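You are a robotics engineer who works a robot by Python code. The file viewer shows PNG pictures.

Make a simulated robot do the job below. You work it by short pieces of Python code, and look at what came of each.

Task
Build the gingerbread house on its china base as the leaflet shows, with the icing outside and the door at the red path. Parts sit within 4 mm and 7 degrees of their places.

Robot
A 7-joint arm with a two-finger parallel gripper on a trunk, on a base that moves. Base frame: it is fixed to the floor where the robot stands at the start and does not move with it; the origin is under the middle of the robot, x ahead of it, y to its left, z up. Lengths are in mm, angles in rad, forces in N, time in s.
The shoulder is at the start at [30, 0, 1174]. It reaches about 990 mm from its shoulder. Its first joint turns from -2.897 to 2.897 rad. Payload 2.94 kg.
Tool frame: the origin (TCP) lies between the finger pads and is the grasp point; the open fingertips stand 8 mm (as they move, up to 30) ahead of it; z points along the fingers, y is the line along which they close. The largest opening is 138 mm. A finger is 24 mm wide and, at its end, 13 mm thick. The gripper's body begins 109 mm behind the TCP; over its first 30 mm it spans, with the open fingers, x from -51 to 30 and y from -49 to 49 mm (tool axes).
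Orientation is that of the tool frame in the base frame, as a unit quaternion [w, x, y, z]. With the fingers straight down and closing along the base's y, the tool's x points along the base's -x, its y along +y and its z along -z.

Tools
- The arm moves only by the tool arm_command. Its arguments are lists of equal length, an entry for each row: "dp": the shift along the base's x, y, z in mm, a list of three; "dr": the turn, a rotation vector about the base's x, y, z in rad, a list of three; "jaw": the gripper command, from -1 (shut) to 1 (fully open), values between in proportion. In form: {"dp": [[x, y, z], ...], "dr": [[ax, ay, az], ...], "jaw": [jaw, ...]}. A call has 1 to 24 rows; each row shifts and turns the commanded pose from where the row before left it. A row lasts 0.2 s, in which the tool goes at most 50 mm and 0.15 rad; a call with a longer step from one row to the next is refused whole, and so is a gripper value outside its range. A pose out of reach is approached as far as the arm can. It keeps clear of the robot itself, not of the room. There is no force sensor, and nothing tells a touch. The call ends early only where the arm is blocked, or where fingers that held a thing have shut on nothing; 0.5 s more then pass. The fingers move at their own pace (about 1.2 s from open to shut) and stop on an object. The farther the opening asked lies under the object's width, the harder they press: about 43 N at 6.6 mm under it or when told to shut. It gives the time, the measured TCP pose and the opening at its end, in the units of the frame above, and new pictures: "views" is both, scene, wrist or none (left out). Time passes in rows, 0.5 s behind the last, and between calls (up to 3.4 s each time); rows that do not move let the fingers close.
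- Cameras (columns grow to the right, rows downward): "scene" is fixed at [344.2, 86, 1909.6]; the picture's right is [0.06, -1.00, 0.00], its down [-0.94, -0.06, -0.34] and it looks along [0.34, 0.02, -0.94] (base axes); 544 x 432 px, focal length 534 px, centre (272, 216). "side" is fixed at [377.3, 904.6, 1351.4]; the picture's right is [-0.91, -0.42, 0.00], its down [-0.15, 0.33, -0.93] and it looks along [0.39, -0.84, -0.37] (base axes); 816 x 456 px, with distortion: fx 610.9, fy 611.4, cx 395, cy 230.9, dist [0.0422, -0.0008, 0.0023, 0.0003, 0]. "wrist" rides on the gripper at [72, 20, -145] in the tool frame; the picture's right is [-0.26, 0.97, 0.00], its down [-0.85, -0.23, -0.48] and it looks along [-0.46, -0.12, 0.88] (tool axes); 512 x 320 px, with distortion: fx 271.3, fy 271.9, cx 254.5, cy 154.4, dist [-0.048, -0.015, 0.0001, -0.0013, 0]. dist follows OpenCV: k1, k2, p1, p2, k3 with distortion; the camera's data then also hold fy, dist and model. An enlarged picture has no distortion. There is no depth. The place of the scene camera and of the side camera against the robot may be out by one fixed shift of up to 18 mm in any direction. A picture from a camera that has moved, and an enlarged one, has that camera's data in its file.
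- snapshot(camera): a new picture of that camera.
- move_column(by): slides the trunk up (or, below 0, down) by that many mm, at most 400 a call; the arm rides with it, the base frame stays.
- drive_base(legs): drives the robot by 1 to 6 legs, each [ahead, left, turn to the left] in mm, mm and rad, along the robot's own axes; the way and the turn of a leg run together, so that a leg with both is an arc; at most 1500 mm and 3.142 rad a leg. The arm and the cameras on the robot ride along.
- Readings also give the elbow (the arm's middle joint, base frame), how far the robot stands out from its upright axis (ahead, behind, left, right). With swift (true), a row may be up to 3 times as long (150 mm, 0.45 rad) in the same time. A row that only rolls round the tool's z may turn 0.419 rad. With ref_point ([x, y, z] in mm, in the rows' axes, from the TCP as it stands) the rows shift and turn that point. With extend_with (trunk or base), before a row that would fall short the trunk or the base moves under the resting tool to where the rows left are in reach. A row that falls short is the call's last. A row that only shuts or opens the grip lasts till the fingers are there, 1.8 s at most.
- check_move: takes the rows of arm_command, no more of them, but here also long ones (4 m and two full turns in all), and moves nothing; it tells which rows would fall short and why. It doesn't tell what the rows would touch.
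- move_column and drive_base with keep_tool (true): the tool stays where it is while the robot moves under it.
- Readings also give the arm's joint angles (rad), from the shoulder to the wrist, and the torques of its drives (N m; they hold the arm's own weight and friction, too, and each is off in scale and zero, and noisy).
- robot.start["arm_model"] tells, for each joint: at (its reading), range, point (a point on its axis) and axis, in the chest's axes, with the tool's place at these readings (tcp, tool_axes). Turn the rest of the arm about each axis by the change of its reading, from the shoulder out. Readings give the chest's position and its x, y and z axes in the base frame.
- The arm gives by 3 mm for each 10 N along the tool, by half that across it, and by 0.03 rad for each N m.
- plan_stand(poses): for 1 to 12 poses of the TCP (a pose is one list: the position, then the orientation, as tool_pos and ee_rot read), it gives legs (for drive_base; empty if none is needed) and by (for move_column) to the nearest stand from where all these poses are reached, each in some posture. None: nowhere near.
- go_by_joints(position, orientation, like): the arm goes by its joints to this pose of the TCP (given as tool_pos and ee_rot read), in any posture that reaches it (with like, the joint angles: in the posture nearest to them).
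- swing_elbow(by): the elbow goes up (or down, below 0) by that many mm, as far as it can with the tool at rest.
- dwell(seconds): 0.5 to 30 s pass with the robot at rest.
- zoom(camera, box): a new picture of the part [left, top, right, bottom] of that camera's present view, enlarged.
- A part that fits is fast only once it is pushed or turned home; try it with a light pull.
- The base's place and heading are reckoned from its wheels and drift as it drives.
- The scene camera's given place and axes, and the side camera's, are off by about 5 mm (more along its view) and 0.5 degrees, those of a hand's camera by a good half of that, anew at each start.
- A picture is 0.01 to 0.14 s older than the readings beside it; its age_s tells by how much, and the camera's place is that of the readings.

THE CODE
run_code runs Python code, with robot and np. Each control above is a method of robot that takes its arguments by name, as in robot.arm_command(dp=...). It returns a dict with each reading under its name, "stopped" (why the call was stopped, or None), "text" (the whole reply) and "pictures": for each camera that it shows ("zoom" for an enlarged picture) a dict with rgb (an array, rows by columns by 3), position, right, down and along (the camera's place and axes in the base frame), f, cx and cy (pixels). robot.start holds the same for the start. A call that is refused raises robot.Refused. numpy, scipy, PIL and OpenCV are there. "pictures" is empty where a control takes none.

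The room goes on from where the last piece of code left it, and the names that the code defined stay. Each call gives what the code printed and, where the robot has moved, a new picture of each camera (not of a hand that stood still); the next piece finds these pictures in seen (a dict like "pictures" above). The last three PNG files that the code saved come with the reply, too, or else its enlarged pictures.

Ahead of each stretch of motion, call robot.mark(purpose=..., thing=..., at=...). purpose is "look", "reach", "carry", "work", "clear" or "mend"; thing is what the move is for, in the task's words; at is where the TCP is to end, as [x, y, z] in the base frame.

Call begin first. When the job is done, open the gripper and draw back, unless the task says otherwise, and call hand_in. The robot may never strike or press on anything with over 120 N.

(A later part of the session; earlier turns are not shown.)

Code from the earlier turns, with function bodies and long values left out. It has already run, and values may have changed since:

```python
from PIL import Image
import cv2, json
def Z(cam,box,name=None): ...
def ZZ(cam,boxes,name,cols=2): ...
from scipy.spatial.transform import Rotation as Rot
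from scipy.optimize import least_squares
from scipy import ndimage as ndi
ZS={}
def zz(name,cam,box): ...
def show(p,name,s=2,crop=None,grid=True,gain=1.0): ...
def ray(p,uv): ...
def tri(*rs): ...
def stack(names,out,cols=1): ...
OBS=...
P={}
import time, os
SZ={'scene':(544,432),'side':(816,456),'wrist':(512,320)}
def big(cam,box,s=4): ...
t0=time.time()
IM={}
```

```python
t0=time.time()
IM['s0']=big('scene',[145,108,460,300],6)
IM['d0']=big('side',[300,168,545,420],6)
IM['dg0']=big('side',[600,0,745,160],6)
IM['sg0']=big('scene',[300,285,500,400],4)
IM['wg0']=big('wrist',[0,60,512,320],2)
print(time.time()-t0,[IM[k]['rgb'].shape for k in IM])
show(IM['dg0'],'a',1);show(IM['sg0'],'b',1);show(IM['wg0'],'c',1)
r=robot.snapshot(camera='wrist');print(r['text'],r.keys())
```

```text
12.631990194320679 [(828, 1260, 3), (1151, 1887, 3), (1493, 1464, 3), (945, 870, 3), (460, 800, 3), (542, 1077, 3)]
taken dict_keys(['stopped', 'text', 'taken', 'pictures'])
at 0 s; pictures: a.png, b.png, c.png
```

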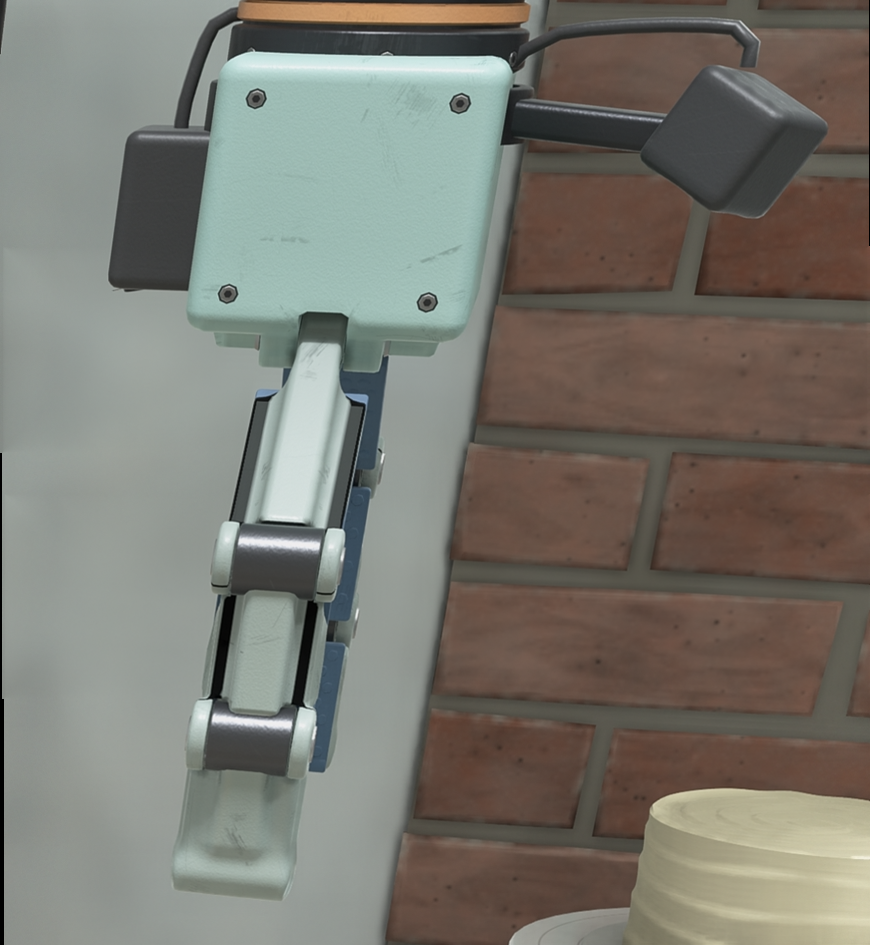

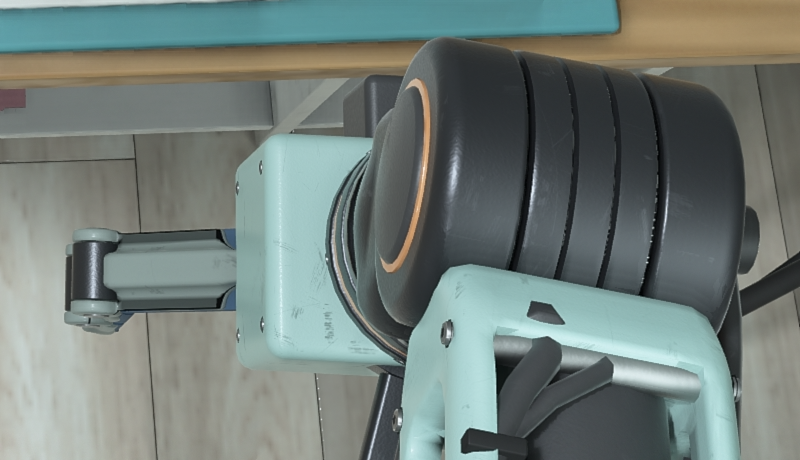

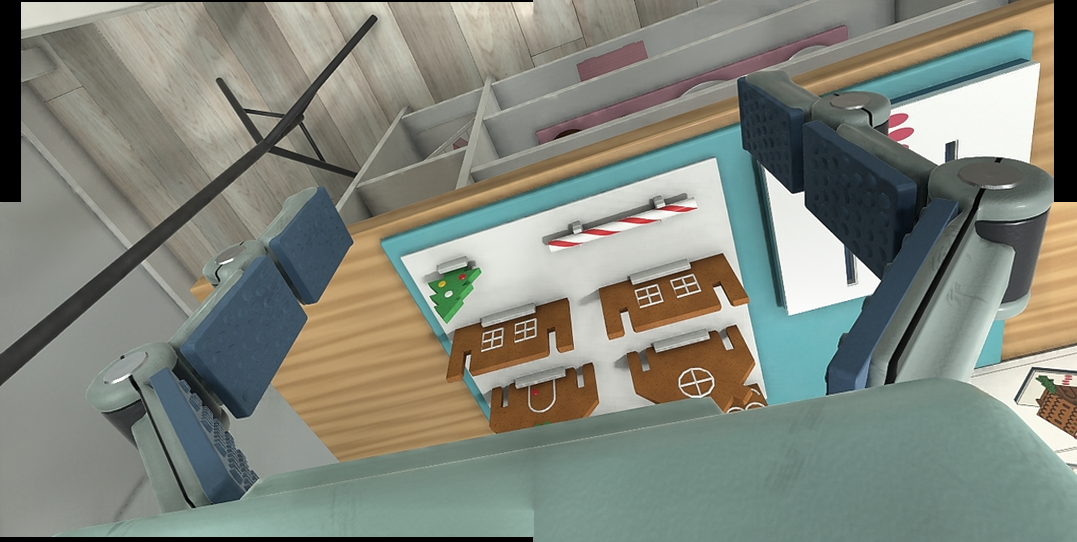

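```python
def q2R(q): return Rot.from_quat([q[1],q[2],q[3],q[0]]).as_matrix()
def R2q(R): x,y,z,w=Rot.from_matrix(R).as_quat(); return [w,x,y,z]
def rv(v): return Rot.from_rotvec(v).as_matrix()
print(robot.start['tool_pos'],list(robot.start['ee_rot']))
ZS['w0']=IM['w0'];ZS['wg0']=IM['wg0']
for k,uv in {'B_fr':(897,538),'SR_fr':(1022,477),'SR_fl':(1045,471),'W1_bln':(756,405),'W1_tln':(810,497),'W1_tlf':(812,510),'W1_trn':(506,577),'W1_trf':(512,590),'W2_bln':(423,500),'W2_tln':(432,597),'W2_tlf':(437,610),'W2_trn':(163,669),'W2_trf':(168,683),'G1_bln':(783,559),'G1_brn':(551,618),'G1_eln':(822,631),'T_apf':(164,556),'T_apn':(158,543)}.items():
    OBS[k]=[o for o in OBS[k] if o[0]!='w0']+[('w0',)+uv]
def camR(p): 
    M=np.array([p['right'],p['down'],p['along']]).T; U,_,Vt=np.linalg.svd(M); return U@Vt
CAL={'scene':np.zeros(6),'side':np.zeros(6),'wrist':np.zeros(6)}
def campose(p,cal=None):
    c=(cal or CAL)[p['cam']]
    if 'R0' not in p: p['R0']=camR(p)
    R=p['R0']
    return np.array(p['position'])+R@c[:3], R@rv(c[3:]*1e-3)
def proj(p,X,cal=None):
    o,R=campose(p,cal); Y=(np.asarray(X,float)-o)@R
    return np.stack([p['f']*Y[...,0]/Y[...,2]+p['cx'],p['f']*Y[...,1]/Y[...,2]+p['cy']],-1)
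keys=list(OBS)
def unpack(x): return {'scene':x[:6],'side':x[6:12],'wrist':x[12:18]},x[18:21],dict(zip(keys,x[21:].reshape(-1,3)))
def res(x):
    cal,sh,Q=unpack(x);r=[]
    for k in keys:
        for n,u,v in OBS[k]: r+=list((proj(ZS[n],Q[k],cal)-(u,v))/1.0)
    for c,n in(('scene','sR1'),('side','dR')):
        r+=list((cal[c][:3]-camR(ZS[n]).T@sh)/[3,3,6])+list(cal[c][3:]/6)
    r+=list(sh/9)+list(cal['wrist'][:3]/[2,2,3])+list(cal['wrist'][3:]/4)
    z=np.array([Q[k][2] for k in keys if k[0] in 'BS']);r+=list((z-z.mean())/0.1)
    z=np.array([Q[k][2] for k in keys if k[-3:] in('bln','brn')]);r+=list((z-z.mean())/0.3)
    return np.array(r)
s=least_squares(res,np.r_[np.zeros(21),np.array([P[k] for k in keys]).ravel()],loss='soft_l1')
cal,sh,Q=unpack(s.x);print(cal,sh,np.sqrt(np.mean(s.fun**2)))
CAL={k:v.copy() for k,v in cal.items()}
for k in keys: print(k,Q[k],np.round([np.linalg.norm(proj(ZS[n],Q[k])-(u,v)) for n,u,v in OBS[k]],1))
```

```text
[427.2, -63.0, 1146.7] [-0.001, -0.001, 1.0, 0.0]
{'scene': array([ 9.46, -9.59,  8.34, -1.08, -0.15,  9.47]), 'side': array([ 1.25,  1.53,  8.59, -5.87,  1.01, -5.55]), 'wrist': array([ 0.23, -0.18, -0.73,  6.33, -4.08, -0.03])} [ 5.65 -8.31 -4.31] 0.5847762224523724
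B_fl [755.85 337.79 888.78] [0.7 0.4]
B_fr [774.86 119.83 888.78] [0.1 0.3 0.6]
B_nl [557.86 320.49 888.75] [0.4 0.4]
B_nr [576.87 102.3  888.75] [0.4 0.6]
SL_fl [743.12 277.2  888.78] [0.4 0.4]
SL_fr [743.94 266.9  888.75] [0.4 0.5]
SL_nl [610.46 265.5  888.79] [0.5 0.5]
SL_nr [611.43 255.05 888.75] [0.3 0.4]
SR_fl [750.9  187.88 888.79] [0.  0.5 0.7]
SR_fr [751.7  177.65 888.76] [0.5 0.6 0.7]
SR_nl [618.21 176.12 888.77] [0.2 0.2]
SR_nr [619.29 165.71 888.75] [0.5 0.5]
ST_fl [604.8  149.74 888.74] [0.6 0.9]
ST_fr [607.03 124.15 888.77] [0.1 0.1]
ST_nr [596.63 123.14 888.77] [0.7 0.5]
ST_nl [594.24 148.71 888.76] [0.4 0.4]
R1_tlf [891.03  86.58 977.43] [0. 0.]
R1_tln [884.56  86.49 977.5 ] [0.8 0.6]
R1_trf [902.39 -51.87 977.69] [1.7 1.2]
R1_trn [896.45 -52.54 977.46] [0.5 0.4]
R1_bln [884.31  86.52 877.  ] [0.3 0.2]
R1_brn [896.26 -52.32 876.88] [0.5 0.7]
R2_tlf [904.82 -75.91 977.86] [0.2 0.2]
R2_tln [898.57 -75.99 978.01] [0.7 0.6]
R2_trf [ 916.27 -213.83  978.32] [1.3 1.3]
R2_trn [ 910.16 -214.37  978.16] [0.5 0.5]
R2_bln [898.61 -76.06 877.13] [0.3 0.5]
G1_apf [798.07   8.21 987.84] [0.1 0.1]
G1_apn [791.61   7.82 988.02] [1.7 1.1]
G1_bln [785.83  69.56 876.99] [0.9 0.5 2. ]
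G1_brn [796.22 -52.64 876.84] [1.7 2.6 1.2]
G1_eln [785.68  69.64 926.91] [0.6 1.1 2. ]
G2_apf [ 811.75 -153.96  988.65] [0.6 0.6]
G2_apn [ 805.1  -154.68  988.59] [0.1 0.1]
G2_bln [799.79 -92.99 877.22] [0.4 0.7]
W1_tlf [693.24  64.26 944.42] [0.3 0.7 0.8]
W1_tln [686.39  64.04 944.41] [0.4 1.1 1.4]
W1_trf [704.52 -64.26 943.85] [0.4 0.3 0.7]
W1_trn [697.74 -65.11 943.45] [0.3 1.  1.2]
W1_bln [686.64  64.06 877.09] [0.4 0.1 0.8]
W2_tlf [707.42 -97.93 943.89] [0.2 0.2 0.5]
W2_tln [700.41 -98.24 943.94] [0.5 1.4 1.6]
W2_trf [ 718.47 -226.32  944.69] [0.7 0.5 1.7]
W2_trn [ 711.45 -226.87  944.5 ] [0.1 0.7 2.2]
W2_bln [700.85 -98.67 877.29] [0.7 0.8 0.8]
T_apf [ 636.22 -197.45  955.96] [0.1 0.6 1.2]
T_apn [ 629.4  -198.13  955.96] [0.7 0.1 1.2]
C_l [611.99  40.16 891.66] [0.7 0.5]
at 0 s; pictures: none, as the robot has not moved
```

```python
def rect(p,O,U,V,ur,vr,s=7,grid=10):
    us=np.arange(ur[0],ur[1],1/s)+.5/s;vs=np.arange(vr[1],vr[0],-1/s)-.5/s
    X=O+us[None,:,None]*U+vs[:,None,None]*V
    uv=proj(p,X).astype(np.float32)-0.5
    im=cv2.remap(p['rgb'],uv[...,0],uv[...,1],cv2.INTER_CUBIC)
    im=np.clip(255*(im/255.)**0.75,0,255).astype(np.uint8)
    if grid:
        ov=im.copy()
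        for u in range(int(np.ceil(ur[0]/grid))*grid,int(ur[1])+1,grid):
            x=int(round((u-ur[0])*s));cv2.line(ov,(x,0),(x,im.shape[0]),(0,255,255),1);cv2.putText(im,str(u),(x+2,12),0,.4,(0,0,255),1);cv2.putText(ov,str(u),(x+2,12),0,.4,(0,0,255),1)
        for v in range(int(np.ceil(vr[0]/grid))*grid,int(vr[1])+1,grid):
            y=int(round((vr[1]-v)*s));cv2.line(ov,(0,y),(im.shape[1],y),(0,255,255),1);cv2.putText(im,str(v),(2,y-2),0,.4,(0,0,255),1);cv2.putText(ov,str(v),(2,y-2),0,.4,(0,0,255),1)
        im=cv2.addWeighted(im,.75,ov,.25,0)
    return im
def save(im,n): Image.fromarray(im).save(n+'.png')
a=np.radians(4.95);U=np.array([np.sin(a),-np.cos(a),0]);V=np.array([0,0,1.])
O=(Q['W1_tln']+Q['W1_trn'])/2;O[2]=877;O[0]+=.15
save(np.vstack([rect(IM[k],O,U,V,(-72,72),(-5,75),7) for k in('s0','w0')]),'a')
O=(Q['G1_bln']+Q['G1_brn'])/2;O[2]=877
save(np.vstack([rect(IM[k],O,U,V,(-72,72),(-5,118),6) for k in('s0','d0')]),'b')
O=(Q['R1_bln']+Q['R1_brn'])/2;O[2]=877
save(np.vstack([rect(IM[k],O,U,V,(-75,75),(-5,108),6) for k in('s0','d0')]),'c')
```

```text
at 0 s; pictures: a.png, b.png, c.png
```

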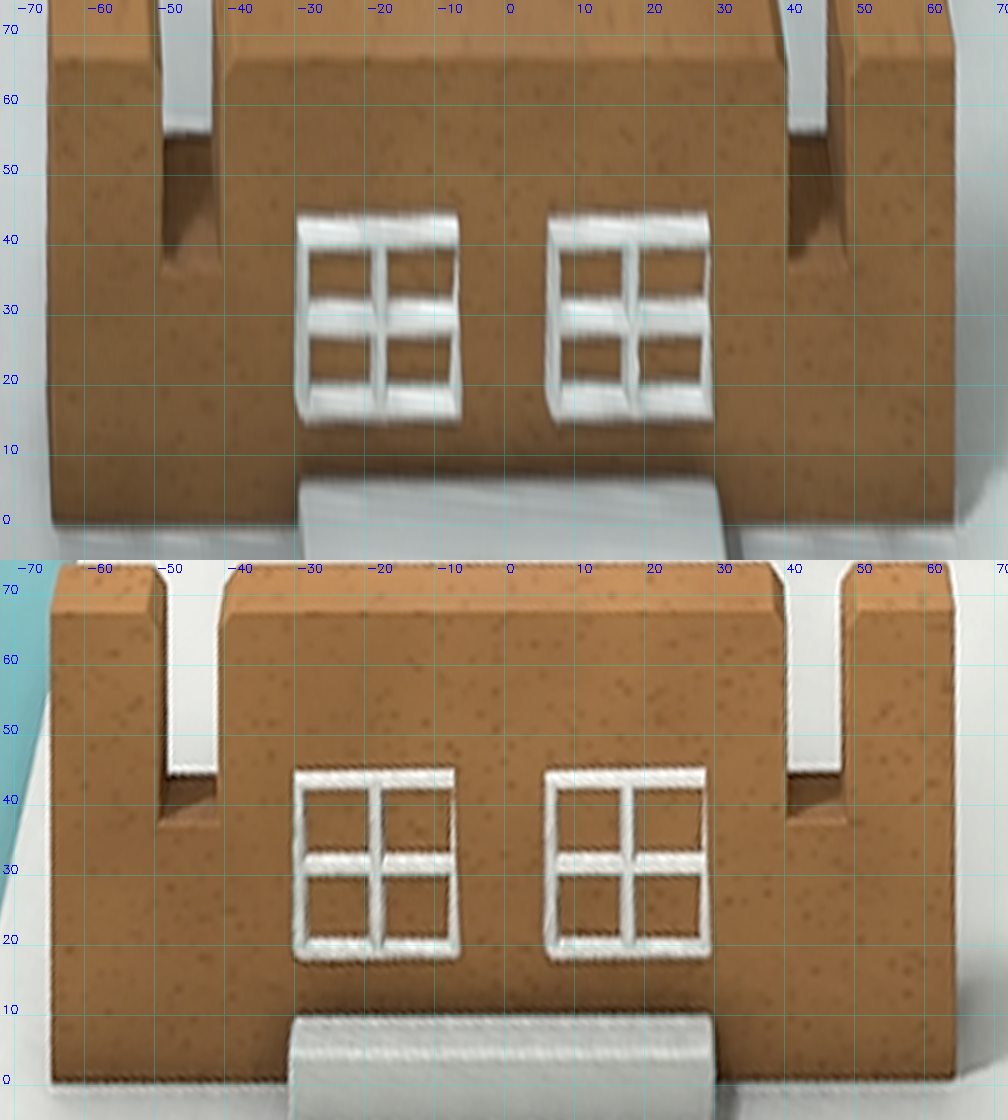

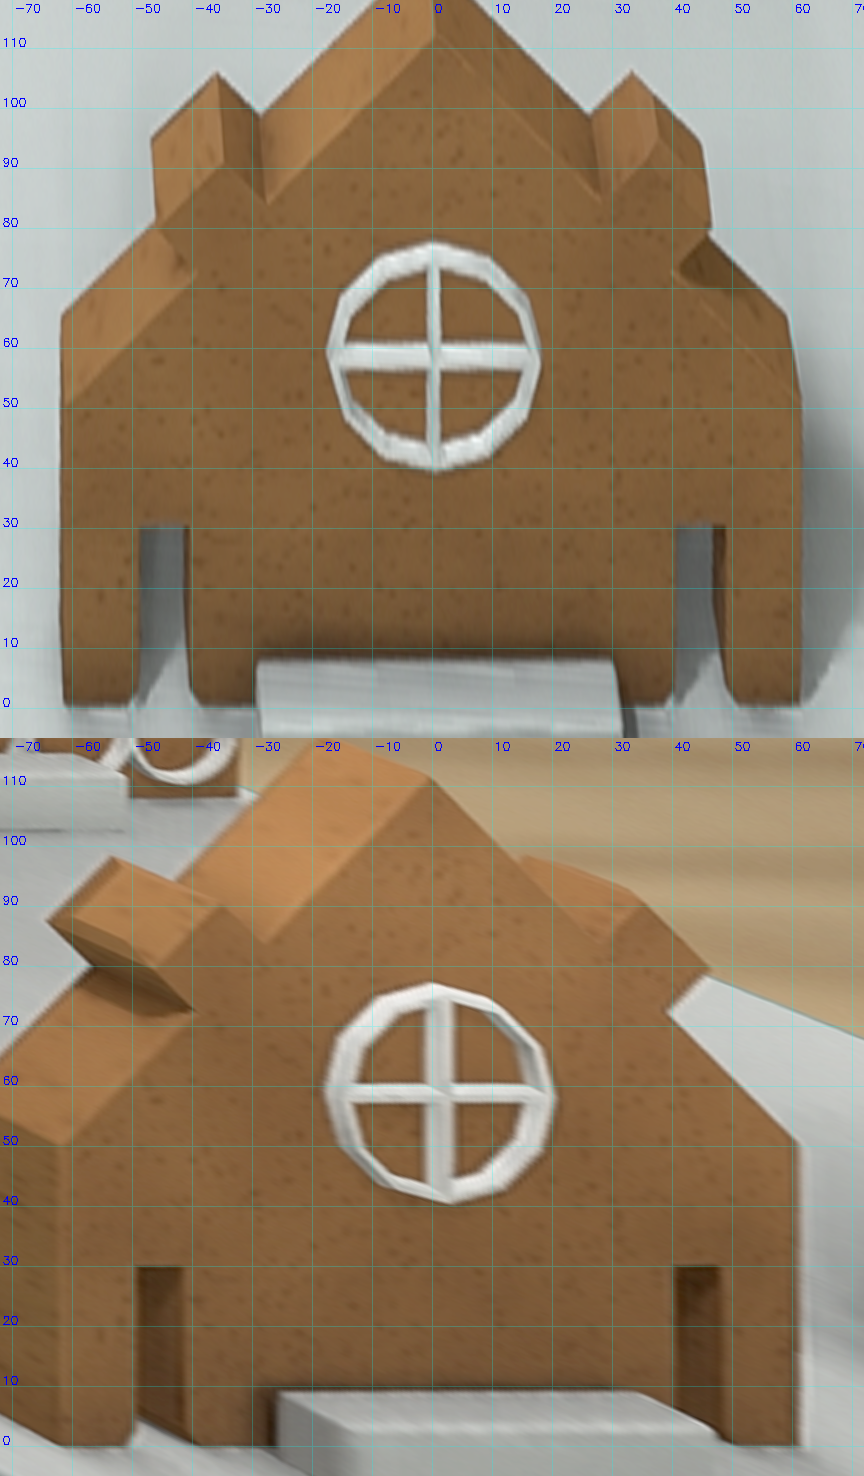

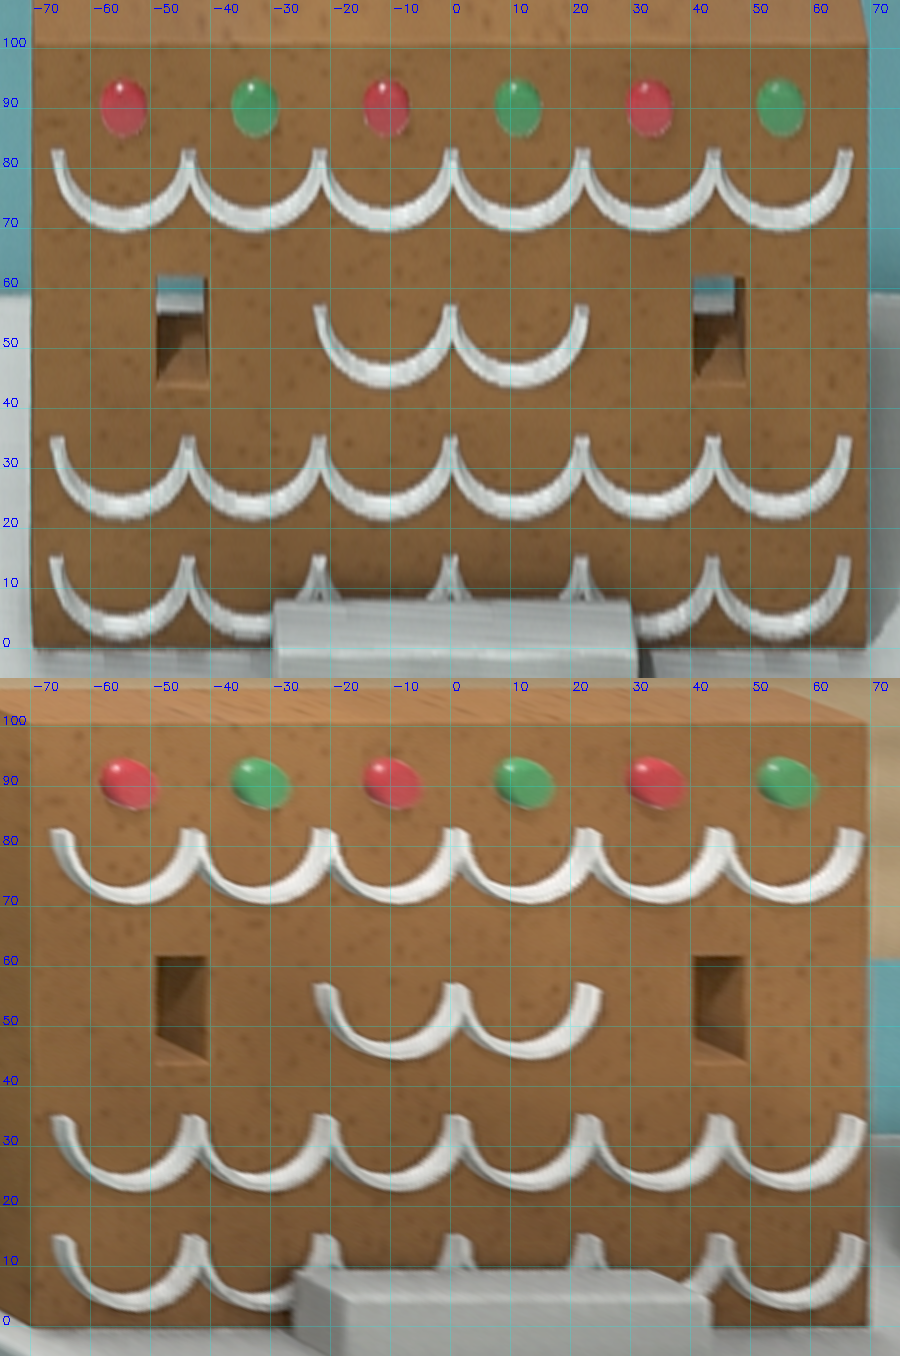

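```python
lib=r'''
SH=dict(t=6.85,wl=64.6,wh=67.3,nc=44.75,nw=4.1,wn=37.5,gw=61.7,ga=111.7,gc=44.8,gn=30.,ts=47.7,tl=8.1,th=9.5,rl=69.6,rh=100.3,hw=4.3,hl=9.0,hc=52.7,
        sl=66.55,sw=5.2,bx0=-113.9,bx1=84.9,by=109.5,tx=-87.4,ty=-77.7,tsl=12.85,cr=6.0,cl=69.6)
def mir(h): return [(-u,v) for u,v in h[::-1] if u!=0]+h
def polys(kind,S):
    if kind=='W':
        a,b=S['nc']-S['nw'],S['nc']+S['nw'];H=S['wh']
        return [mir([(a-1.3,H),(a,H-2.5),(a,S['wn']),(b,S['wn']),(b,H-2.5),(b+1.3,H),(S['wl'],H),(S['wl'],0)])]
    if kind=='G':
        c=np.sqrt(.5);A=S['ga'];f=lambda s,n:((s+n)*c,A+(n-s)*c)
        s0,s1=S['ts']-S['tl'],S['ts']+S['tl'];a,b=S['gc']-S['nw'],S['gc']+S['nw']
        return [mir([(0,A),f(s0,0),f(s0,S['th']),f(s1,S['th']),f(s1,0),(S['gw'],A-S['gw']),(S['gw'],0),(b+1.3,0),(b,2.5),(b,S['gn']),(a,S['gn']),(a,2.5),(a-1.3,0)])]
    if kind=='R':
        o=[[(-S['rl'],0),(-S['rl'],S['rh']),(S['rl'],S['rh']),(S['rl'],0)]]
        for c in(-S['nc'],S['nc']): o.append([(c-S['hw'],S['hc']-S['hl']),(c+S['hw'],S['hc']-S['hl']),(c+S['hw'],S['hc']+S['hl']),(c-S['hw'],S['hc']+S['hl'])])
        return o
    if kind=='T': return [mir(TREE)]
TREE=[(0,79),(15,55),(7,55),(21,35),(12,35),(27,14),(11,14),(11,0)]
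def edges(kind,S):
    if kind=='B':
        E=[]
        for x0,x1,y0,y1 in [(S['bx0'],S['bx1'],-S['by'],S['by']),(-S['sl'],S['sl'],S['gc']-S['sw'],S['gc']+S['sw']),(-S['sl'],S['sl'],-S['gc']-S['sw'],-S['gc']+S['sw']),(S['tx']-S['sw'],S['tx']+S['sw'],S['ty']-S['tsl'],S['ty']+S['tsl'])]:
            c=[(x0,y0,0),(x1,y0,0),(x1,y1,0),(x0,y1,0)];E+=[(c[i],c[(i+1)%4]) for i in range(4)]
        return np.array(E,float)
    E=[];h=S['t']/2
    for p in polys(kind,S):
        p=np.array(p,float);q=np.roll(p,-1,0);o=np.ones((len(p),1))*h
        E+=[np.stack([np.c_[p,o],np.c_[q,o]],1),np.stack([np.c_[p,-o],np.c_[q,-o]],1),np.stack([np.c_[p,o],np.c_[p,-o]],1)]
    return np.concatenate(E)
MASK={}
def mask(kind):
    if kind not in MASK:
        m=np.zeros((1300,1600),np.uint8)
        for i,p in enumerate(polys(kind,SH)): cv2.fillPoly(m,[np.round((np.array(p)+(80,5))*10).astype(np.int32)],1 if i==0 else 0)
        MASK[kind]=(ndi.distance_transform_edt(m)-ndi.distance_transform_edt(1-m))/10
    return MASK[kind]
def Tm(R,p): T=np.eye(4);T[:3,:3]=R;T[:3,3]=p;return T
def ap(T,X): return np.asarray(X,float)@T[:3,:3].T+T[:3,3]
inv=np.linalg.inv
def boxclip(X,o,lo,hi):
    D=o-X;D=np.where(abs(D)<1e-9,1e-9,D);a=(np.array(lo)-X)/D;b=(np.array(hi)-X)/D
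    return np.maximum(np.minimum(a,b).max(1),0),np.minimum(np.maximum(a,b).min(1),1),D
def occl(kind,T,X,o,m=0.15):
    Ti=inv(T);X=ap(Ti,X);o=ap(Ti,o)
    if kind=='B':
        t0,t1,D=boxclip(X,o,(SH['bx0'],-SH['by'],-18),(SH['bx1'],SH['by'],-m));return t1>t0
    h=SH['t']/2-m;t0,t1,D=boxclip(X,o,(-75,-3,-h),(75,120,h));hit=t1>t0;out=np.zeros(len(X),bool)
    if hit.any():
        tt=t0[hit,None]+(t1-t0)[hit,None]*np.linspace(0,1,60);Y=X[hit,None]+D[hit,None]*tt[...,None]
        out[hit]=(mask(kind)[np.round((Y[...,1]+5)*10).astype(int),np.round((Y[...,0]+80)*10).astype(int)]>m).any(1)
    return out
def gboxes(op):
    tip=tipz(op);g=op/2
    B=[((-53,-51,-200),(38,51,-105)),((-50,-50,-330),(50,50,-185))]
    for s in(1,-1):
        for y0,y1,x,z0,z1 in[(g-1,g+14,13.5,tip-28,tip+1.5),(g-1,g+22,17,tip-70,tip-24),(g-1,g+30,17,tip-90,tip-65),(min(g,15),max(g+25,45),15,-110,tip-85)]:
            B.append(((-x,min(s*y0,s*y1),z0),(x,max(s*y0,s*y1),z1)))
    return B
def tipz(op): return float(np.interp(op,[0,30,60,100,138],[30,29.5,27,20,8]))
OBJ={}
def objT(name,p,O=None,tools=None):
    o=(O or OBJ)[name]
    return (toolT(p,tools)@o['T']) if o.get('held') else o['T']
STOP={}
def dT(x): return Tm(rv(np.asarray(x[3:])*1e-3),x[:3])
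def toolT(p,tools=None):
    s=STOP[p['stop']];d=(tools or {}).get(p['stop'],s['d']);return s['T']@dT(d)
def campose(p,cal=None,tools=None):
    c=(cal or CAL)[p['cam']]
    if p['cam']=='wrist' and 'stop' in p:
        M=toolT(p,tools)@MOUNT;R=M[:3,:3];o=M[:3,3]
    else:
        if 'R0' not in p: p['R0']=camR(p)
        R=p['R0'];o=np.array(p['position'])
    return o+R@c[:3], R@rv(c[3:]*1e-3)
def proj(p,X,cal=None,tools=None):
    o,R=campose(p,cal,tools); Y=(np.asarray(X,float)-o)@R;z=np.maximum(Y[...,2],1)
    return np.stack([p['f']*Y[...,0]/z+p['cx'],p['f']*Y[...,1]/z+p['cy']],-1)
RAILS=[]
def samples(p,name,step=2.0):
    k=OBJ[name]['kind'];E=edges(k,SH);L=np.linalg.norm(E[:,1]-E[:,0],axis=1);I=[];F=[]
    for i,l in enumerate(L):
        if l<4: continue
        n=max(2,int((l-3)/step));I+=[i]*n;F+=list(np.linspace(1.6/l,1-1.6/l,n))
    I=np.array(I);F=np.array(F);T=objT(name,p);X=ap(T,E[I,0]+(E[I,1]-E[I,0])*F[:,None]);o,R=campose(p)
    d=((E[I,1]-E[I,0])/L[I,None])@T[:3,:3].T
    uv=proj(p,X);H,W=p['rgb'].shape[:2];ok=(uv[:,0]>14)&(uv[:,0]<W-14)&(uv[:,1]>14)&(uv[:,1]<H-14)&((X-o)@R[:,2]>20)
    if 'v2' not in p: p['v2']=cv2.erode(p['valid'].astype(np.uint8),np.ones((27,27),np.uint8))>0
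    ok[ok]=p['v2'][uv[ok,1].astype(int),uv[ok,0].astype(int)]
    I,F,X,d,uv=I[ok],F[ok],X[ok],d[ok],uv[ok];ok=np.ones(len(I),bool)
    if len(I)==0: return I,F,uv,uv
    st=STOP[p['stop']]
    for n in st['objs']: ok&=~occl(OBJ[n]['kind'],objT(n,p),X,o,0.15 if n==name else -0.7)
    for Tr,lo,hi in RAILS:
        Ti=inv(Tr);t0,t1,_=boxclip(ap(Ti,X),ap(Ti,o),lo,hi);ok&=~(t1>t0)
    Ti=inv(toolT(p))
    for lo,hi in gboxes(st['op']):
        t0,t1,_=boxclip(ap(Ti,X),ap(Ti,o),lo,hi);ok&=~(t1>t0)
    if p['cam']!='wrist':
        t0,t1,_=boxclip(ap(Ti,X),ap(Ti,o),(30,-10,-185),(110,50,-135));ok&=~(t1>t0)
        w=ap(toolT(p),[0,0,-272]);D=o-X;D/=np.linalg.norm(D,axis=1)[:,None]
        for f in np.linspace(0,1,12): ok&=np.linalg.norm(np.cross(w+(st['elbow']-w)*f-X,D),axis=1)>62
    t=proj(p,X+d)-uv;tl=np.linalg.norm(t,axis=1);ok&=tl>0.5;t/=np.maximum(tl,1e-9)[:,None]
    return I[ok],F[ok],uv[ok],np.c_[-t[:,1],t[:,0]][ok]
def measure(p,name,rad=6,thr=4.0):
    I,F,uv,N=samples(p,name)
    if len(I)==0: return None
    s=np.arange(-rad-2,rad+2.01,.5);a=np.arange(-2,2.1,1.);Tn=np.c_[N[:,1],-N[:,0]]
    G=(uv[:,None,None]+N[:,None,None]*s[None,:,None,None]+Tn[:,None,None]*a[None,None,:,None]-.5).astype(np.float32).reshape(len(I),-1,2)
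    v=cv2.remap(p['rgb'],G[...,0],G[...,1],cv2.INTER_LINEAR,borderMode=cv2.BORDER_REPLICATE).astype(float).reshape(len(I),len(s),len(a),3).mean(2)
    g=np.linalg.norm(ndi.gaussian_filter1d(v,1.6,axis=1,order=1),axis=2)*2
    pk=np.zeros_like(g,bool);pk[:,4:-4]=(g[:,4:-4]>=g[:,3:-5])&(g[:,4:-4]>g[:,5:-3])&(g[:,4:-4]>thr)
    pk&=g>0.45*ndi.maximum_filter1d(g,15,axis=1)
    sc=np.where(pk,np.sqrt(g)*np.exp(-.5*(s/(rad*.6))**2),0);j=sc.argmax(1);i=np.arange(len(I));ok=sc[i,j]>0;j=np.clip(j,1,len(s)-2)
    off=s[j]+.25*(g[i,j-1]-g[i,j+1])/np.minimum(g[i,j-1]-2*g[i,j]+g[i,j+1],-1e-6)
    # leave out places where two model edges lie close together
    dd=uv[:,None]-uv[None];near=(abs((dd*N[:,None]).sum(2))<3.5)&(abs((dd*Tn[:,None]).sum(2))<8)&(I[:,None]!=I[None])&(abs(N@N.T)>.9)
    ok&=~near.any(1)
    if OBJ[name]['kind']=='B' and not USE_SLOTS: ok&=I<4
    if not ok.any(): return None
    return dict(p=p,name=name,I=I[ok],F=F[ok],uv=(uv+N*off[:,None])[ok],N=N[ok])
USE_SLOTS=False
def fit(ims,objs,free=(),shape=(),cams=(),stops=(),rads=(8,4,3),extra=None,verbose=True,tsig=(0.5,2.0),dofs=None):
    """free: objects whose pose is fitted; dofs: {name: indices}"""
    global CAL
    dofs=dofs or {}
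    for rad in rads:
        M=[m for m in(measure(IM[i],n,rad) for i in ims for n in objs if n in STOP[IM[i]['stop']]['objs']) if m]
        D={n:dofs.get(n,[0,1,2,5] if OBJ[n]['kind']=='B' else list(range(6))) for n in free}
        x0=np.concatenate([np.zeros(sum(len(D[n]) for n in free)),[SH[k] for k in shape]]+[CAL[c] for c in cams]+[STOP[s]['d'] for s in stops])
        def un(x):
            O=dict(OBJ);i=0
            for n in free:
                d=np.zeros(6);d[D[n]]=x[i:i+len(D[n])];i+=len(D[n]);O[n]=dict(OBJ[n],T=OBJ[n]['T']@dT(d))
            S=dict(SH);S.update(zip(shape,x[i:i+len(shape)]));i+=len(shape);cal=dict(CAL)
            for c in cams: cal[c]=x[i:i+6];i+=6
            tl={}
            for s in stops: tl[s]=x[i:i+6];i+=6
            return O,S,cal,tl
        cache={};ec={}
        def rs(x):
            O,S,cal,tl=un(x);out=[];sk=tuple(S[k] for k in shape)
            for j,m in enumerate(M):
                p=m['p'];k=O[m['name']]['kind']
                key=(sk,O[m['name']]['T'].tobytes(),cal[p['cam']].tobytes(),tl[p['stop']].tobytes() if p['stop'] in tl else 0)
                if (j,key) not in cache:
                    if (k,sk) not in ec: ec[k,sk]=edges(k,S)
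                    E=ec[k,sk][m['I']];X=ap(objT(m['name'],p,O,tl),E[:,0]+(E[:,1]-E[:,0])*m['F'][:,None])
                    cache[j,key]=((proj(p,X,cal,tl)-m['uv'])*m['N']).sum(1)
                out.append(cache[j,key])
            return out,O,S,cal,tl
        c=max(0.6,rad/5)
        def f(x):
            out,O,S,cal,tl=rs(x);r=np.concatenate(out);r=np.sign(r)*c*np.sqrt(np.log1p((r/c)**2))/1.5
            pr=[(x-x0)*0.01]
            for cn in cams: pr.append(cal[cn]/([2,2,3,5,5,5] if cn=='wrist' else [10,10,12,8,8,8]))
            for s in stops: pr.append(tl[s]/STOP[s].get('sig',[tsig[0]]*3+[tsig[1]]*3))
            for n in free:
                if O[n].get('upright'): pr.append(np.array([O[n]['T'][2,0]/.0005,O[n]['T'][2,2]/O[n]['upright']]))
            if extra: pr.append(extra(O,S,cal,tl))
            return np.concatenate([r]+pr)
        def jac(x):
            f0=f(x);J=np.empty((len(f0),len(x)))
            for i in range(len(x)): y=x.copy();y[i]+=1e-4;J[:,i]=(f(y)-f0)/1e-4
            return J
        s=least_squares(f,x0,jac,max_nfev=25,xtol=1e-5,ftol=1e-5,method='lm')
        out,O,S,cal,tl=rs(s.x)
        for n in free: OBJ[n]=O[n]
        SH.update(S);CAL={k:v.copy() for k,v in cal.items()}
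        if shape: MASK.clear()
        for k in tl: STOP[k]['d']=tl[k].copy()
    for m,r in zip(M,out): m['r']=r
    if verbose: print(' | '.join('%s/%s n=%d med=%.2f'%(m['p']['key'],m['name'],len(r),np.median(abs(r))) for m,r in zip(M,out)))
    global LASTM,LASTSD;LASTM=M;LASTSD=np.sqrt(np.diag(np.linalg.pinv(s.jac.T@s.jac)))
def overlay(key,objs=None,name='a',crop=None,s=1.0,pts=True,ret=False):
    p=IM[key];im=p['rgb'];x0=y0=0
    if crop is not None:
        x0,y0,x1,y1=[int(max(0,c)) for c in crop];im=im[y0:y1,x0:x1]
    im=cv2.resize(im,None,fx=s,fy=s,interpolation=cv2.INTER_CUBIC if s>=1 else cv2.INTER_AREA)
    for n in (objs if objs is not None else STOP[p['stop']]['objs']):
        I,F,uv,N=samples(p,n,2.0)
        for q in ((uv-(x0,y0))*s-.5): cv2.circle(im,(int(q[0]*16),int(q[1]*16)),14,(0,255,0),-1,cv2.LINE_AA,4)
    if ret: return im
    save(im,name)
def stop(name,r,objs):
    STOP[name]=dict(T=Tm(q2R(r['ee_rot']),r['tool_pos']),d=np.zeros(6),op=r['opening'],objs=list(objs),elbow=np.array(r['elbow']),r={k:v for k,v in r.items() if k!='pictures'})
def reg(key,p,st):
    p['stop']=st;p['key']=key;IM[key]=p
    if p['cam']=='wrist' and 'MOUNT' in globals(): STOP[st]['T'][:3,:3]=camR(p)@MOUNT[:3,:3].T
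def Rz(a): return rv([0,0,a])
RP=np.array([[0,0,-1],[-1,0,0],[0,1,0.]])
def desc(T): return 'pos %s yaw %.2f tilt_u %.2f tilt_n %.2f'%(T[:3,3],np.degrees(np.arctan2(T[0,0],-T[1,0])),np.degrees(np.arcsin(T[2,0])),np.degrees(np.arcsin(T[2,2])))
'''
open('lib.py','w').write(lib);exec(lib)
a=np.radians(4.95);Rr=Rz(a)@RP
def rk(kind,c): c=np.array(c);c[2]=877;return dict(kind=kind,T=Tm(Rr,c-Rr[:,2]*3.4),upright=.002)
OBJ.update(W1=rk('W',(Q['W1_tln']+Q['W1_trn'])/2),W2=rk('W',(Q['W2_tln']+Q['W2_trn'])/2),G1=rk('G',Q['G1_apn']),G2=rk('G',Q['G2_apn']),R1=rk('R',(Q['R1_tln']+Q['R1_trn'])/2),R2=rk('R',(Q['R2_tln']+Q['R2_trn'])/2),T=rk('T',Q['T_apn']))
OBJ['B']=dict(kind='B',T=Tm(Rz(np.radians(5.03)),np.mean([Q[k] for k in keys if k[:2] in('SL','SR')],0)))
for n in ['W1','W2','G1','G2','R1','R2']: RAILS.append((OBJ[n]['T'].copy(),(-32,-2,-13),(32,15,13)))
RAILS.append((OBJ['T']['T'].copy(),(-17,-2,-13),(17,14,13)))
ALL=['B','W1','W2','G1','G2','R1','R2','T']
stop('0',robot.start,ALL)
MOUNT=inv(STOP['0']['T'])@Tm(camR(IM['w0']),IM['w0']['position']);print(MOUNT)
for k in ['w0','s0','d0','wg0','dg0','sg0']: reg(k,IM[k],'0')
t0=time.time()
fit(['w0','s0','d0'],ALL[:-1],free=ALL[:-1],cams=['scene','side','wrist'],shape=['t','wl','wh','nc','nw','wn','gw','ga','gc','gn','ts','tl','th','rl','rh','hw','hl','hc','bx0','by'],rads=(5,3))
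print(time.time()-t0,{k:round(v,2) for k,v in SH.items()},CAL)
for n in ALL: print(n,desc(OBJ[n]['T']))
overlay('s0',name='a',crop=(780,0,1887,1150));overlay('d0',name='b',crop=(0,0,1464,1493),s=.8)
T=OBJ['T']['T'];save(np.hstack([rect(IM[k],ap(T,[0,0,3.4]),T[:3,0],T[:3,1],(-32,32),(-5,85),6) for k in('s0','w0','d0')]),'c')
```

```text
[[  -0.26   -0.85   -0.46   70.45]
 [   0.96   -0.23   -0.13   19.44]
 [  -0.     -0.48    0.88 -145.36]
 [   0.      0.      0.      1.  ]]
w0/B n=33 med=0.03 | w0/W1 n=20 med=0.03 | s0/B n=412 med=0.07 | s0/W1 n=223 med=0.11 | s0/W2 n=298 med=0.18 | s0/G1 n=229 med=0.19 | s0/G2 n=318 med=0.19 | s0/R1 n=251 med=0.08 | s0/R2 n=352 med=0.13 | d0/B n=412 med=0.05 | d0/W1 n=267 med=0.14 | d0/W2 n=262 med=0.18 | d0/G1 n=268 med=0.19 | d0/G2 n=263 med=0.16 | d0/R1 n=346 med=0.18 | d0/R2 n=343 med=0.17
2.5019187927246094 {'t': np.float64(6.75), 'wl': np.float64(64.55), 'wh': np.float64(67.18), 'nc': np.float64(44.81), 'nw': np.float64(4.21), 'wn': np.float64(37.34), 'gw': np.float64(61.63), 'ga': np.float64(111.95), 'gc': np.float64(44.86), 'gn': np.float64(30.25), 'ts': np.float64(47.56), 'tl': np.float64(8.02), 'th': np.float64(10.37), 'rl': np.float64(69.61), 'rh': np.float64(100.98), 'hw': np.float64(4.34), 'hl': np.float64(9.14), 'hc': np.float64(53.04), 'sl': 66.55, 'sw': 5.2, 'bx0': np.float64(-114.23), 'bx1': 84.9, 'by': np.float64(109.51), 'tx': -87.4, 'ty': -77.7, 'tsl': 12.85, 'cr': 6.0, 'cl': 69.6} {'scene': array([ 4.2 , -9.01,  4.33,  0.59,  3.55,  7.68]), 'side': array([ 4.5 , -3.72,  5.7 , -7.86, -2.65, -5.2 ]), 'wrist': array([-0.06, -0.74, -0.61,  2.16, -0.05, -0.73])}
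B pos [680.5  222.5  892.83] yaw 95.11 tilt_u 0.00 tilt_n 90.00
W1 pos [695.57   0.95 880.23] yaw 5.09 tilt_u 0.00 tilt_n -0.03
W2 pos [ 710.17 -161.84  880.14] yaw 5.10 tilt_u 0.00 tilt_n -0.01
G1 pos [794.81   9.78 880.27] yaw 5.15 tilt_u -0.01 tilt_n -0.07
G2 pos [ 809.41 -153.    880.16] yaw 5.15 tilt_u -0.01 tilt_n -0.06
R1 pos [893.96  18.64 880.3 ] yaw 5.10 tilt_u -0.00 tilt_n -0.02
R2 pos [ 908.58 -144.12  880.18] yaw 5.09 tilt_u 0.00 tilt_n -0.02
T pos [ 632.79 -197.84  877.  ] yaw 4.95 tilt_u 0.00 tilt_n 0.00
at 0 s; pictures: a.png, b.png, c.png
```

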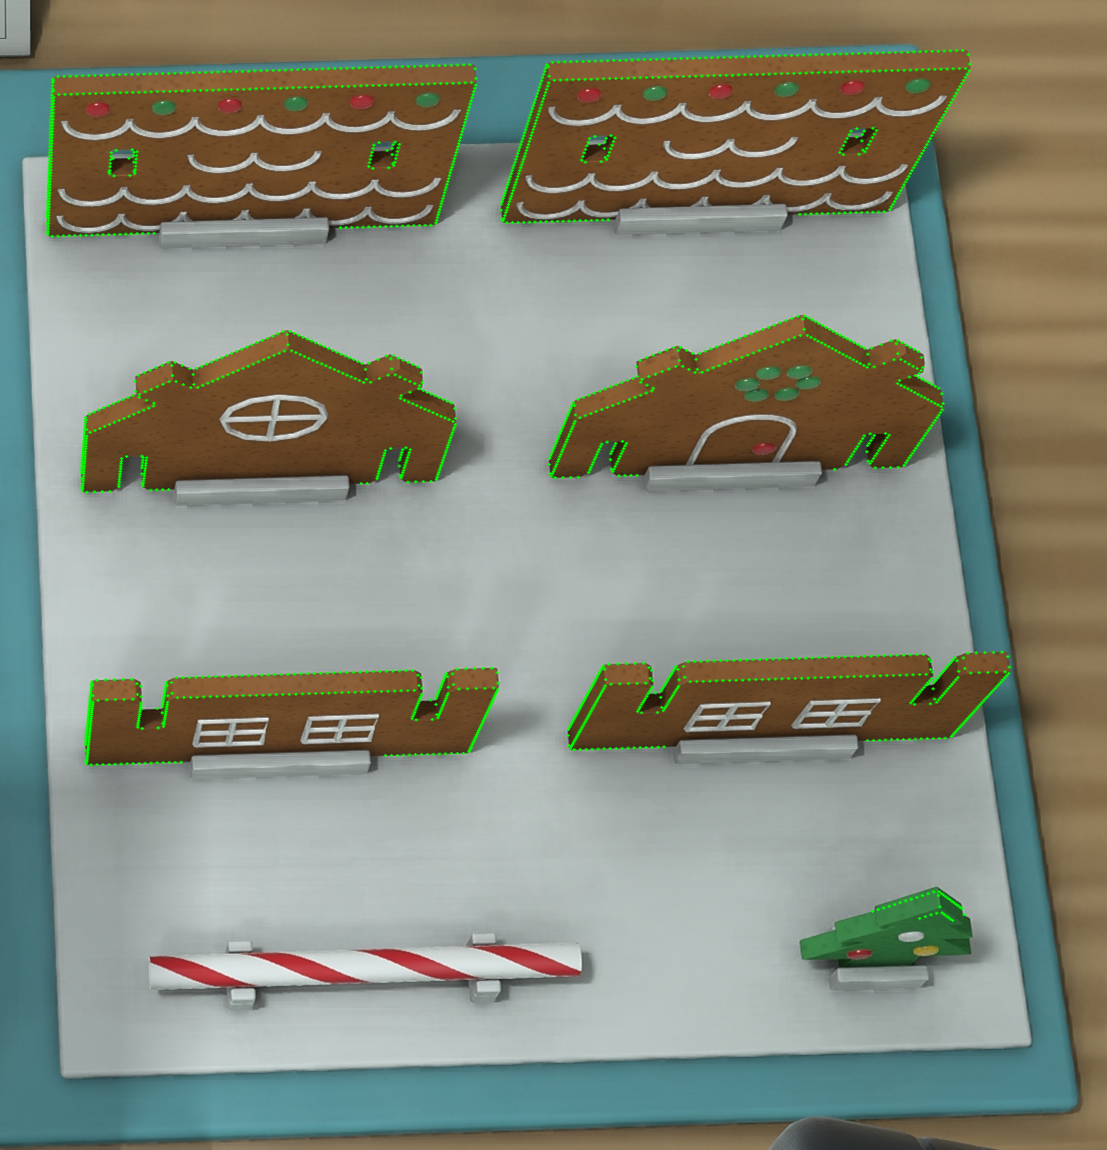

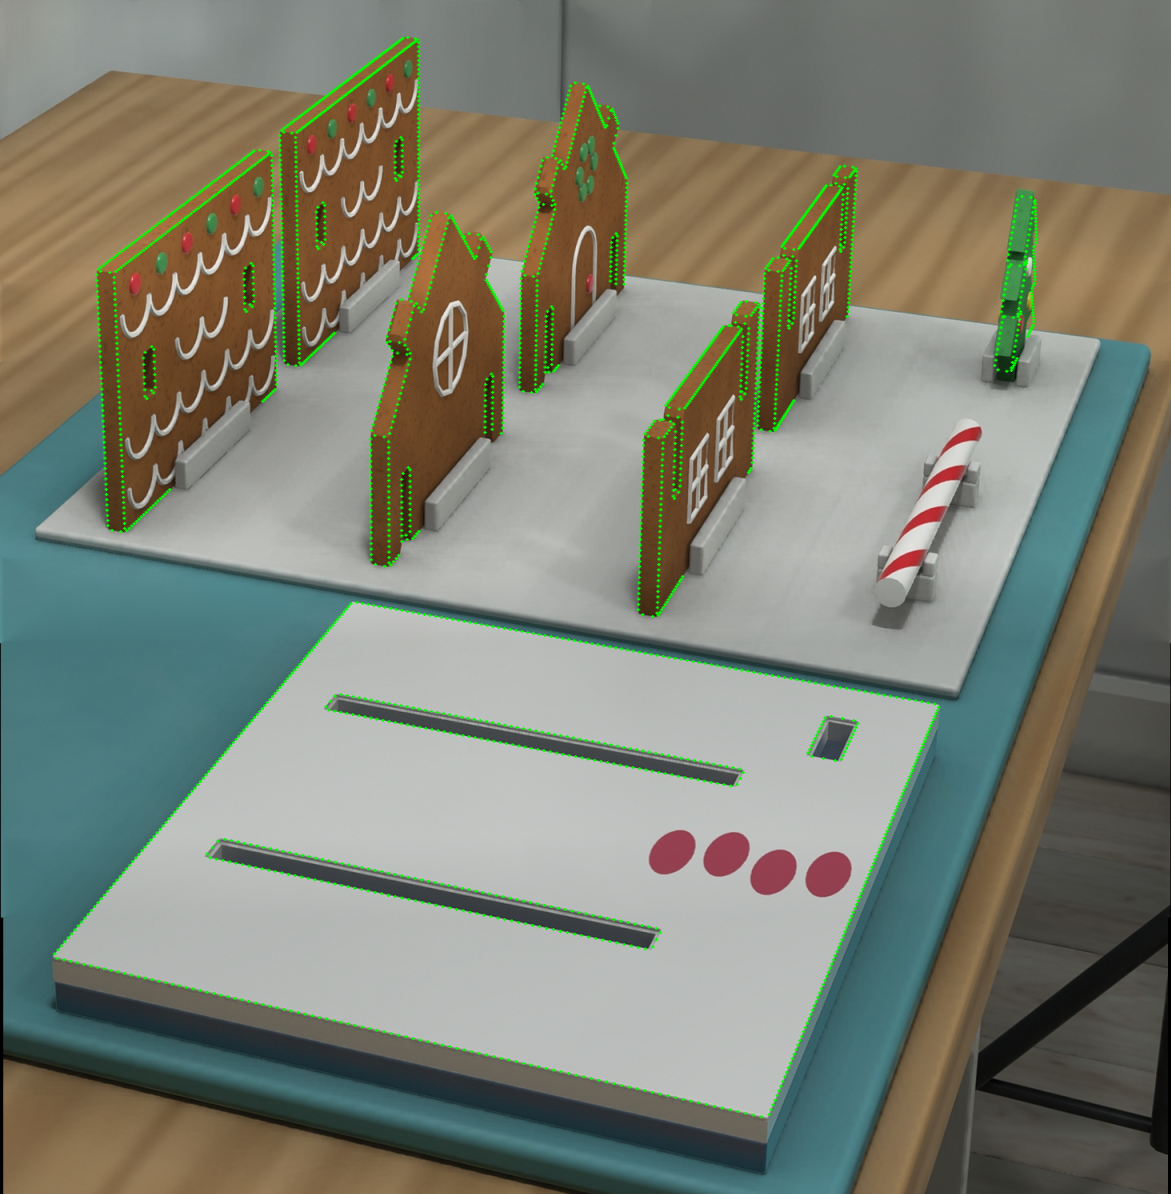

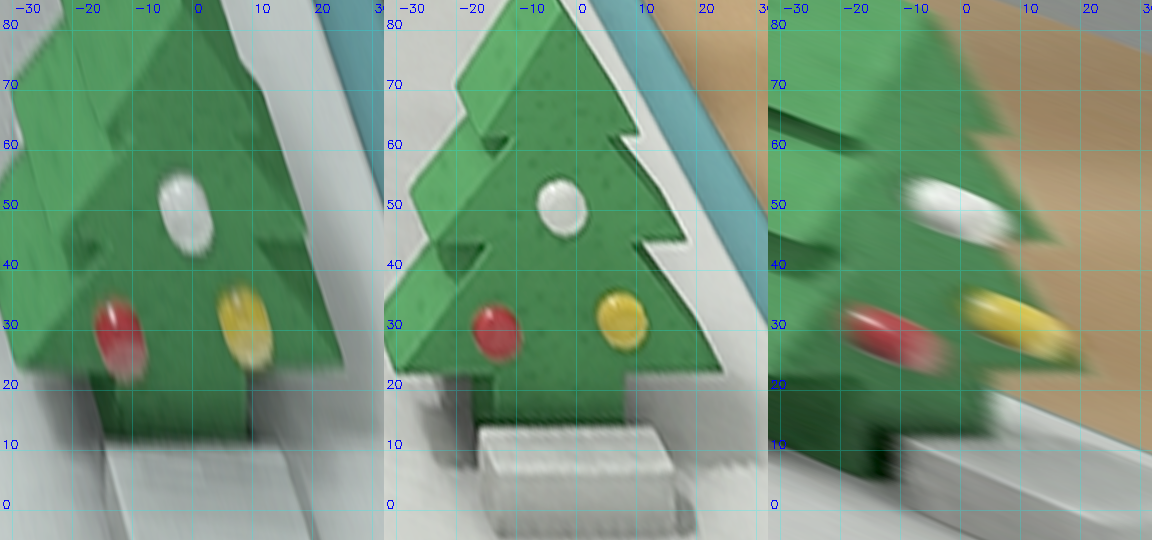

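```python
def gboxes(op):
    tip=tipz(op);g=op/2
    B=[((-53,-51,-200),(33,51,-108)),((-50,-50,-330),(50,50,-185))]
    for s in(1,-1):
        for y0,y1,x,z0,z1 in[(g-1,g+14,13.5,tip-28,tip+1.5),(g-1,g+22,17,tip-70,tip-24),(g-1,g+30,17,tip-90,tip-65),(min(g,15),max(g+25,45),15,-110,tip-85)]:
            B.append(((-x,min(s*y0,s*y1),z0),(x,max(s*y0,s*y1),z1)))
    return B
STOP['0']['elbow']=np.array(robot.start['elbow'])
OBJ['T']['T'][:3,3]+=[-0.2,1.7,3.2]
TREE=[(0,79),(12.8,57),(8.3,57),(20.5,39.5),(12.3,39.5),(27,17.5),(11,17.5),(11,0)];MASK.clear()
fit(['w0','s0','d0'],ALL,free=ALL,cams=['scene','side','wrist'],shape=['t','wl','wh','nc','nw','wn','gw','ga','gc','gn','ts','tl','th','rl','rh','hw','hl','hc','bx0','by'],rads=(6,4,3))
print({k:round(float(v),2) for k,v in SH.items()},CAL)
for n in ALL: print(n,desc(OBJ[n]['T']))
T=OBJ['T']['T'];save(np.hstack([rect(IM[k],ap(T,[0,0,3.4]),T[:3,0],T[:3,1],(-32,32),(-5,85),6) for k in('s0','w0','d0')]),'a')
T=OBJ['B']['T']
save(np.vstack([np.hstack([rect(IM[k],T[:3,3],T[:3,0],T[:3,1],(x-10,x+10),(y-16,y+16),12,5) for x,y in[(-62,45),(62,45),(-62,-45),(62,-45),(-87,-78)]]) for k in('s0','d0')]),'b')
def onz(p,uv,z):
    o,R=campose(p);d=R@[(uv[0]-p['cx'])/p['f'],(uv[1]-p['cy'])/p['f'],1];return o+d*(z-o[2])/d[2]
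ps=dict(robot.start['pictures']['scene'],cam='scene')
print('table',[onz(ps,u,870) for u in[(36,313),(272,308),(530,298)]],'leaflet',[onz(ps,u,872) for u in[(91,123),(281,118)]],'cabinet',[onz(ps,u,0) for u in[(140,326),(360,317)]],'tripod',[onz(ps,u,0) for u in[(487,362)]])
def Rdown(yaw): return Rz(np.radians(yaw))@np.diag([-1.,1,-1])
poses=[[894,18,1030]+R2q(Rdown(95)),[809,-153,1030]+R2q(Rdown(95)),[676,267,955]+R2q(Rdown(5)),[618,-28,915]+R2q(Rdown(95))]
print(robot.plan_stand(poses=poses)['text'])
```

```text
w0/B n=33 med=0.04 | w0/W1 n=19 med=0.04 | w0/W2 n=134 med=0.06 | w0/T n=85 med=0.25 | s0/B n=408 med=0.07 | s0/W1 n=223 med=0.11 | s0/W2 n=294 med=0.17 | s0/G1 n=228 med=0.18 | s0/G2 n=318 med=0.19 | s0/R1 n=247 med=0.08 | s0/R2 n=347 med=0.14 | s0/T n=46 med=0.41 | d0/B n=408 med=0.05 | d0/W1 n=267 med=0.15 | d0/W2 n=260 med=0.19 | d0/G1 n=267 med=0.19 | d0/G2 n=263 med=0.16 | d0/R1 n=344 med=0.17 | d0/R2 n=337 med=0.16 | d0/T n=88 med=0.30
{'t': 6.72, 'wl': 64.24, 'wh': 66.84, 'nc': 44.58, 'nw': 4.19, 'wn': 36.66, 'gw': 61.33, 'ga': 111.39, 'gc': 44.64, 'gn': 30.1, 'ts': 47.33, 'tl': 7.98, 'th': 10.31, 'rl': 69.27, 'rh': 100.49, 'hw': 4.31, 'hl': 8.69, 'hc': 53.19, 'sl': 66.55, 'sw': 5.2, 'bx0': -113.24, 'bx1': 84.9, 'by': 108.97, 'tx': -87.4, 'ty': -77.7, 'tsl': 12.85, 'cr': 6.0, 'cl': 69.6} {'scene': array([ 3.91, -8.39,  8.35,  0.52,  3.47,  7.46]), 'side': array([ 5.66, -3.8 ,  9.43, -7.87, -2.87, -5.31]), 'wrist': array([ 0.01, -0.73, -0.97,  2.91,  0.79, -0.02])}
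B pos [679.14 222.19 893.81] yaw 95.12 tilt_u 0.00 tilt_n 90.00
W1 pos [694.63   1.76 881.27] yaw 5.11 tilt_u 0.00 tilt_n -0.03
W2 pos [ 709.19 -160.24  881.16] yaw 5.11 tilt_u 0.00 tilt_n -0.01
G1 pos [793.36  10.58 881.32] yaw 5.16 tilt_u -0.01 tilt_n -0.07
G2 pos [ 807.93 -151.4   881.2 ] yaw 5.17 tilt_u -0.01 tilt_n -0.06
R1 pos [892.03  19.42 881.33] yaw 5.11 tilt_u -0.00 tilt_n -0.02
R2 pos [ 906.6  -142.53  881.2 ] yaw 5.10 tilt_u 0.00 tilt_n -0.02
T pos [ 632.78 -195.03  881.29] yaw 5.03 tilt_u -0.00 tilt_n -0.03
table [array([504.48, 547.64, 870.  ]), array([539.83,  92.43, 870.  ]), array([ 587.73, -409.84,  870.  ])] leaflet [array([923.23, 512.17, 872.  ]), array([959.33,  96.15, 872.  ])] cabinet [array([605.34, 562.44,   0.  ]), array([ 680.75, -213.44,    0.  ])] tripod [array([ 550.44, -651.59,    0.  ])]
legs: [[300.0, 0.0, 0.0]]
by: 0.0
at 0 s; pictures: scene, wrist, side, a.png, b.png
```

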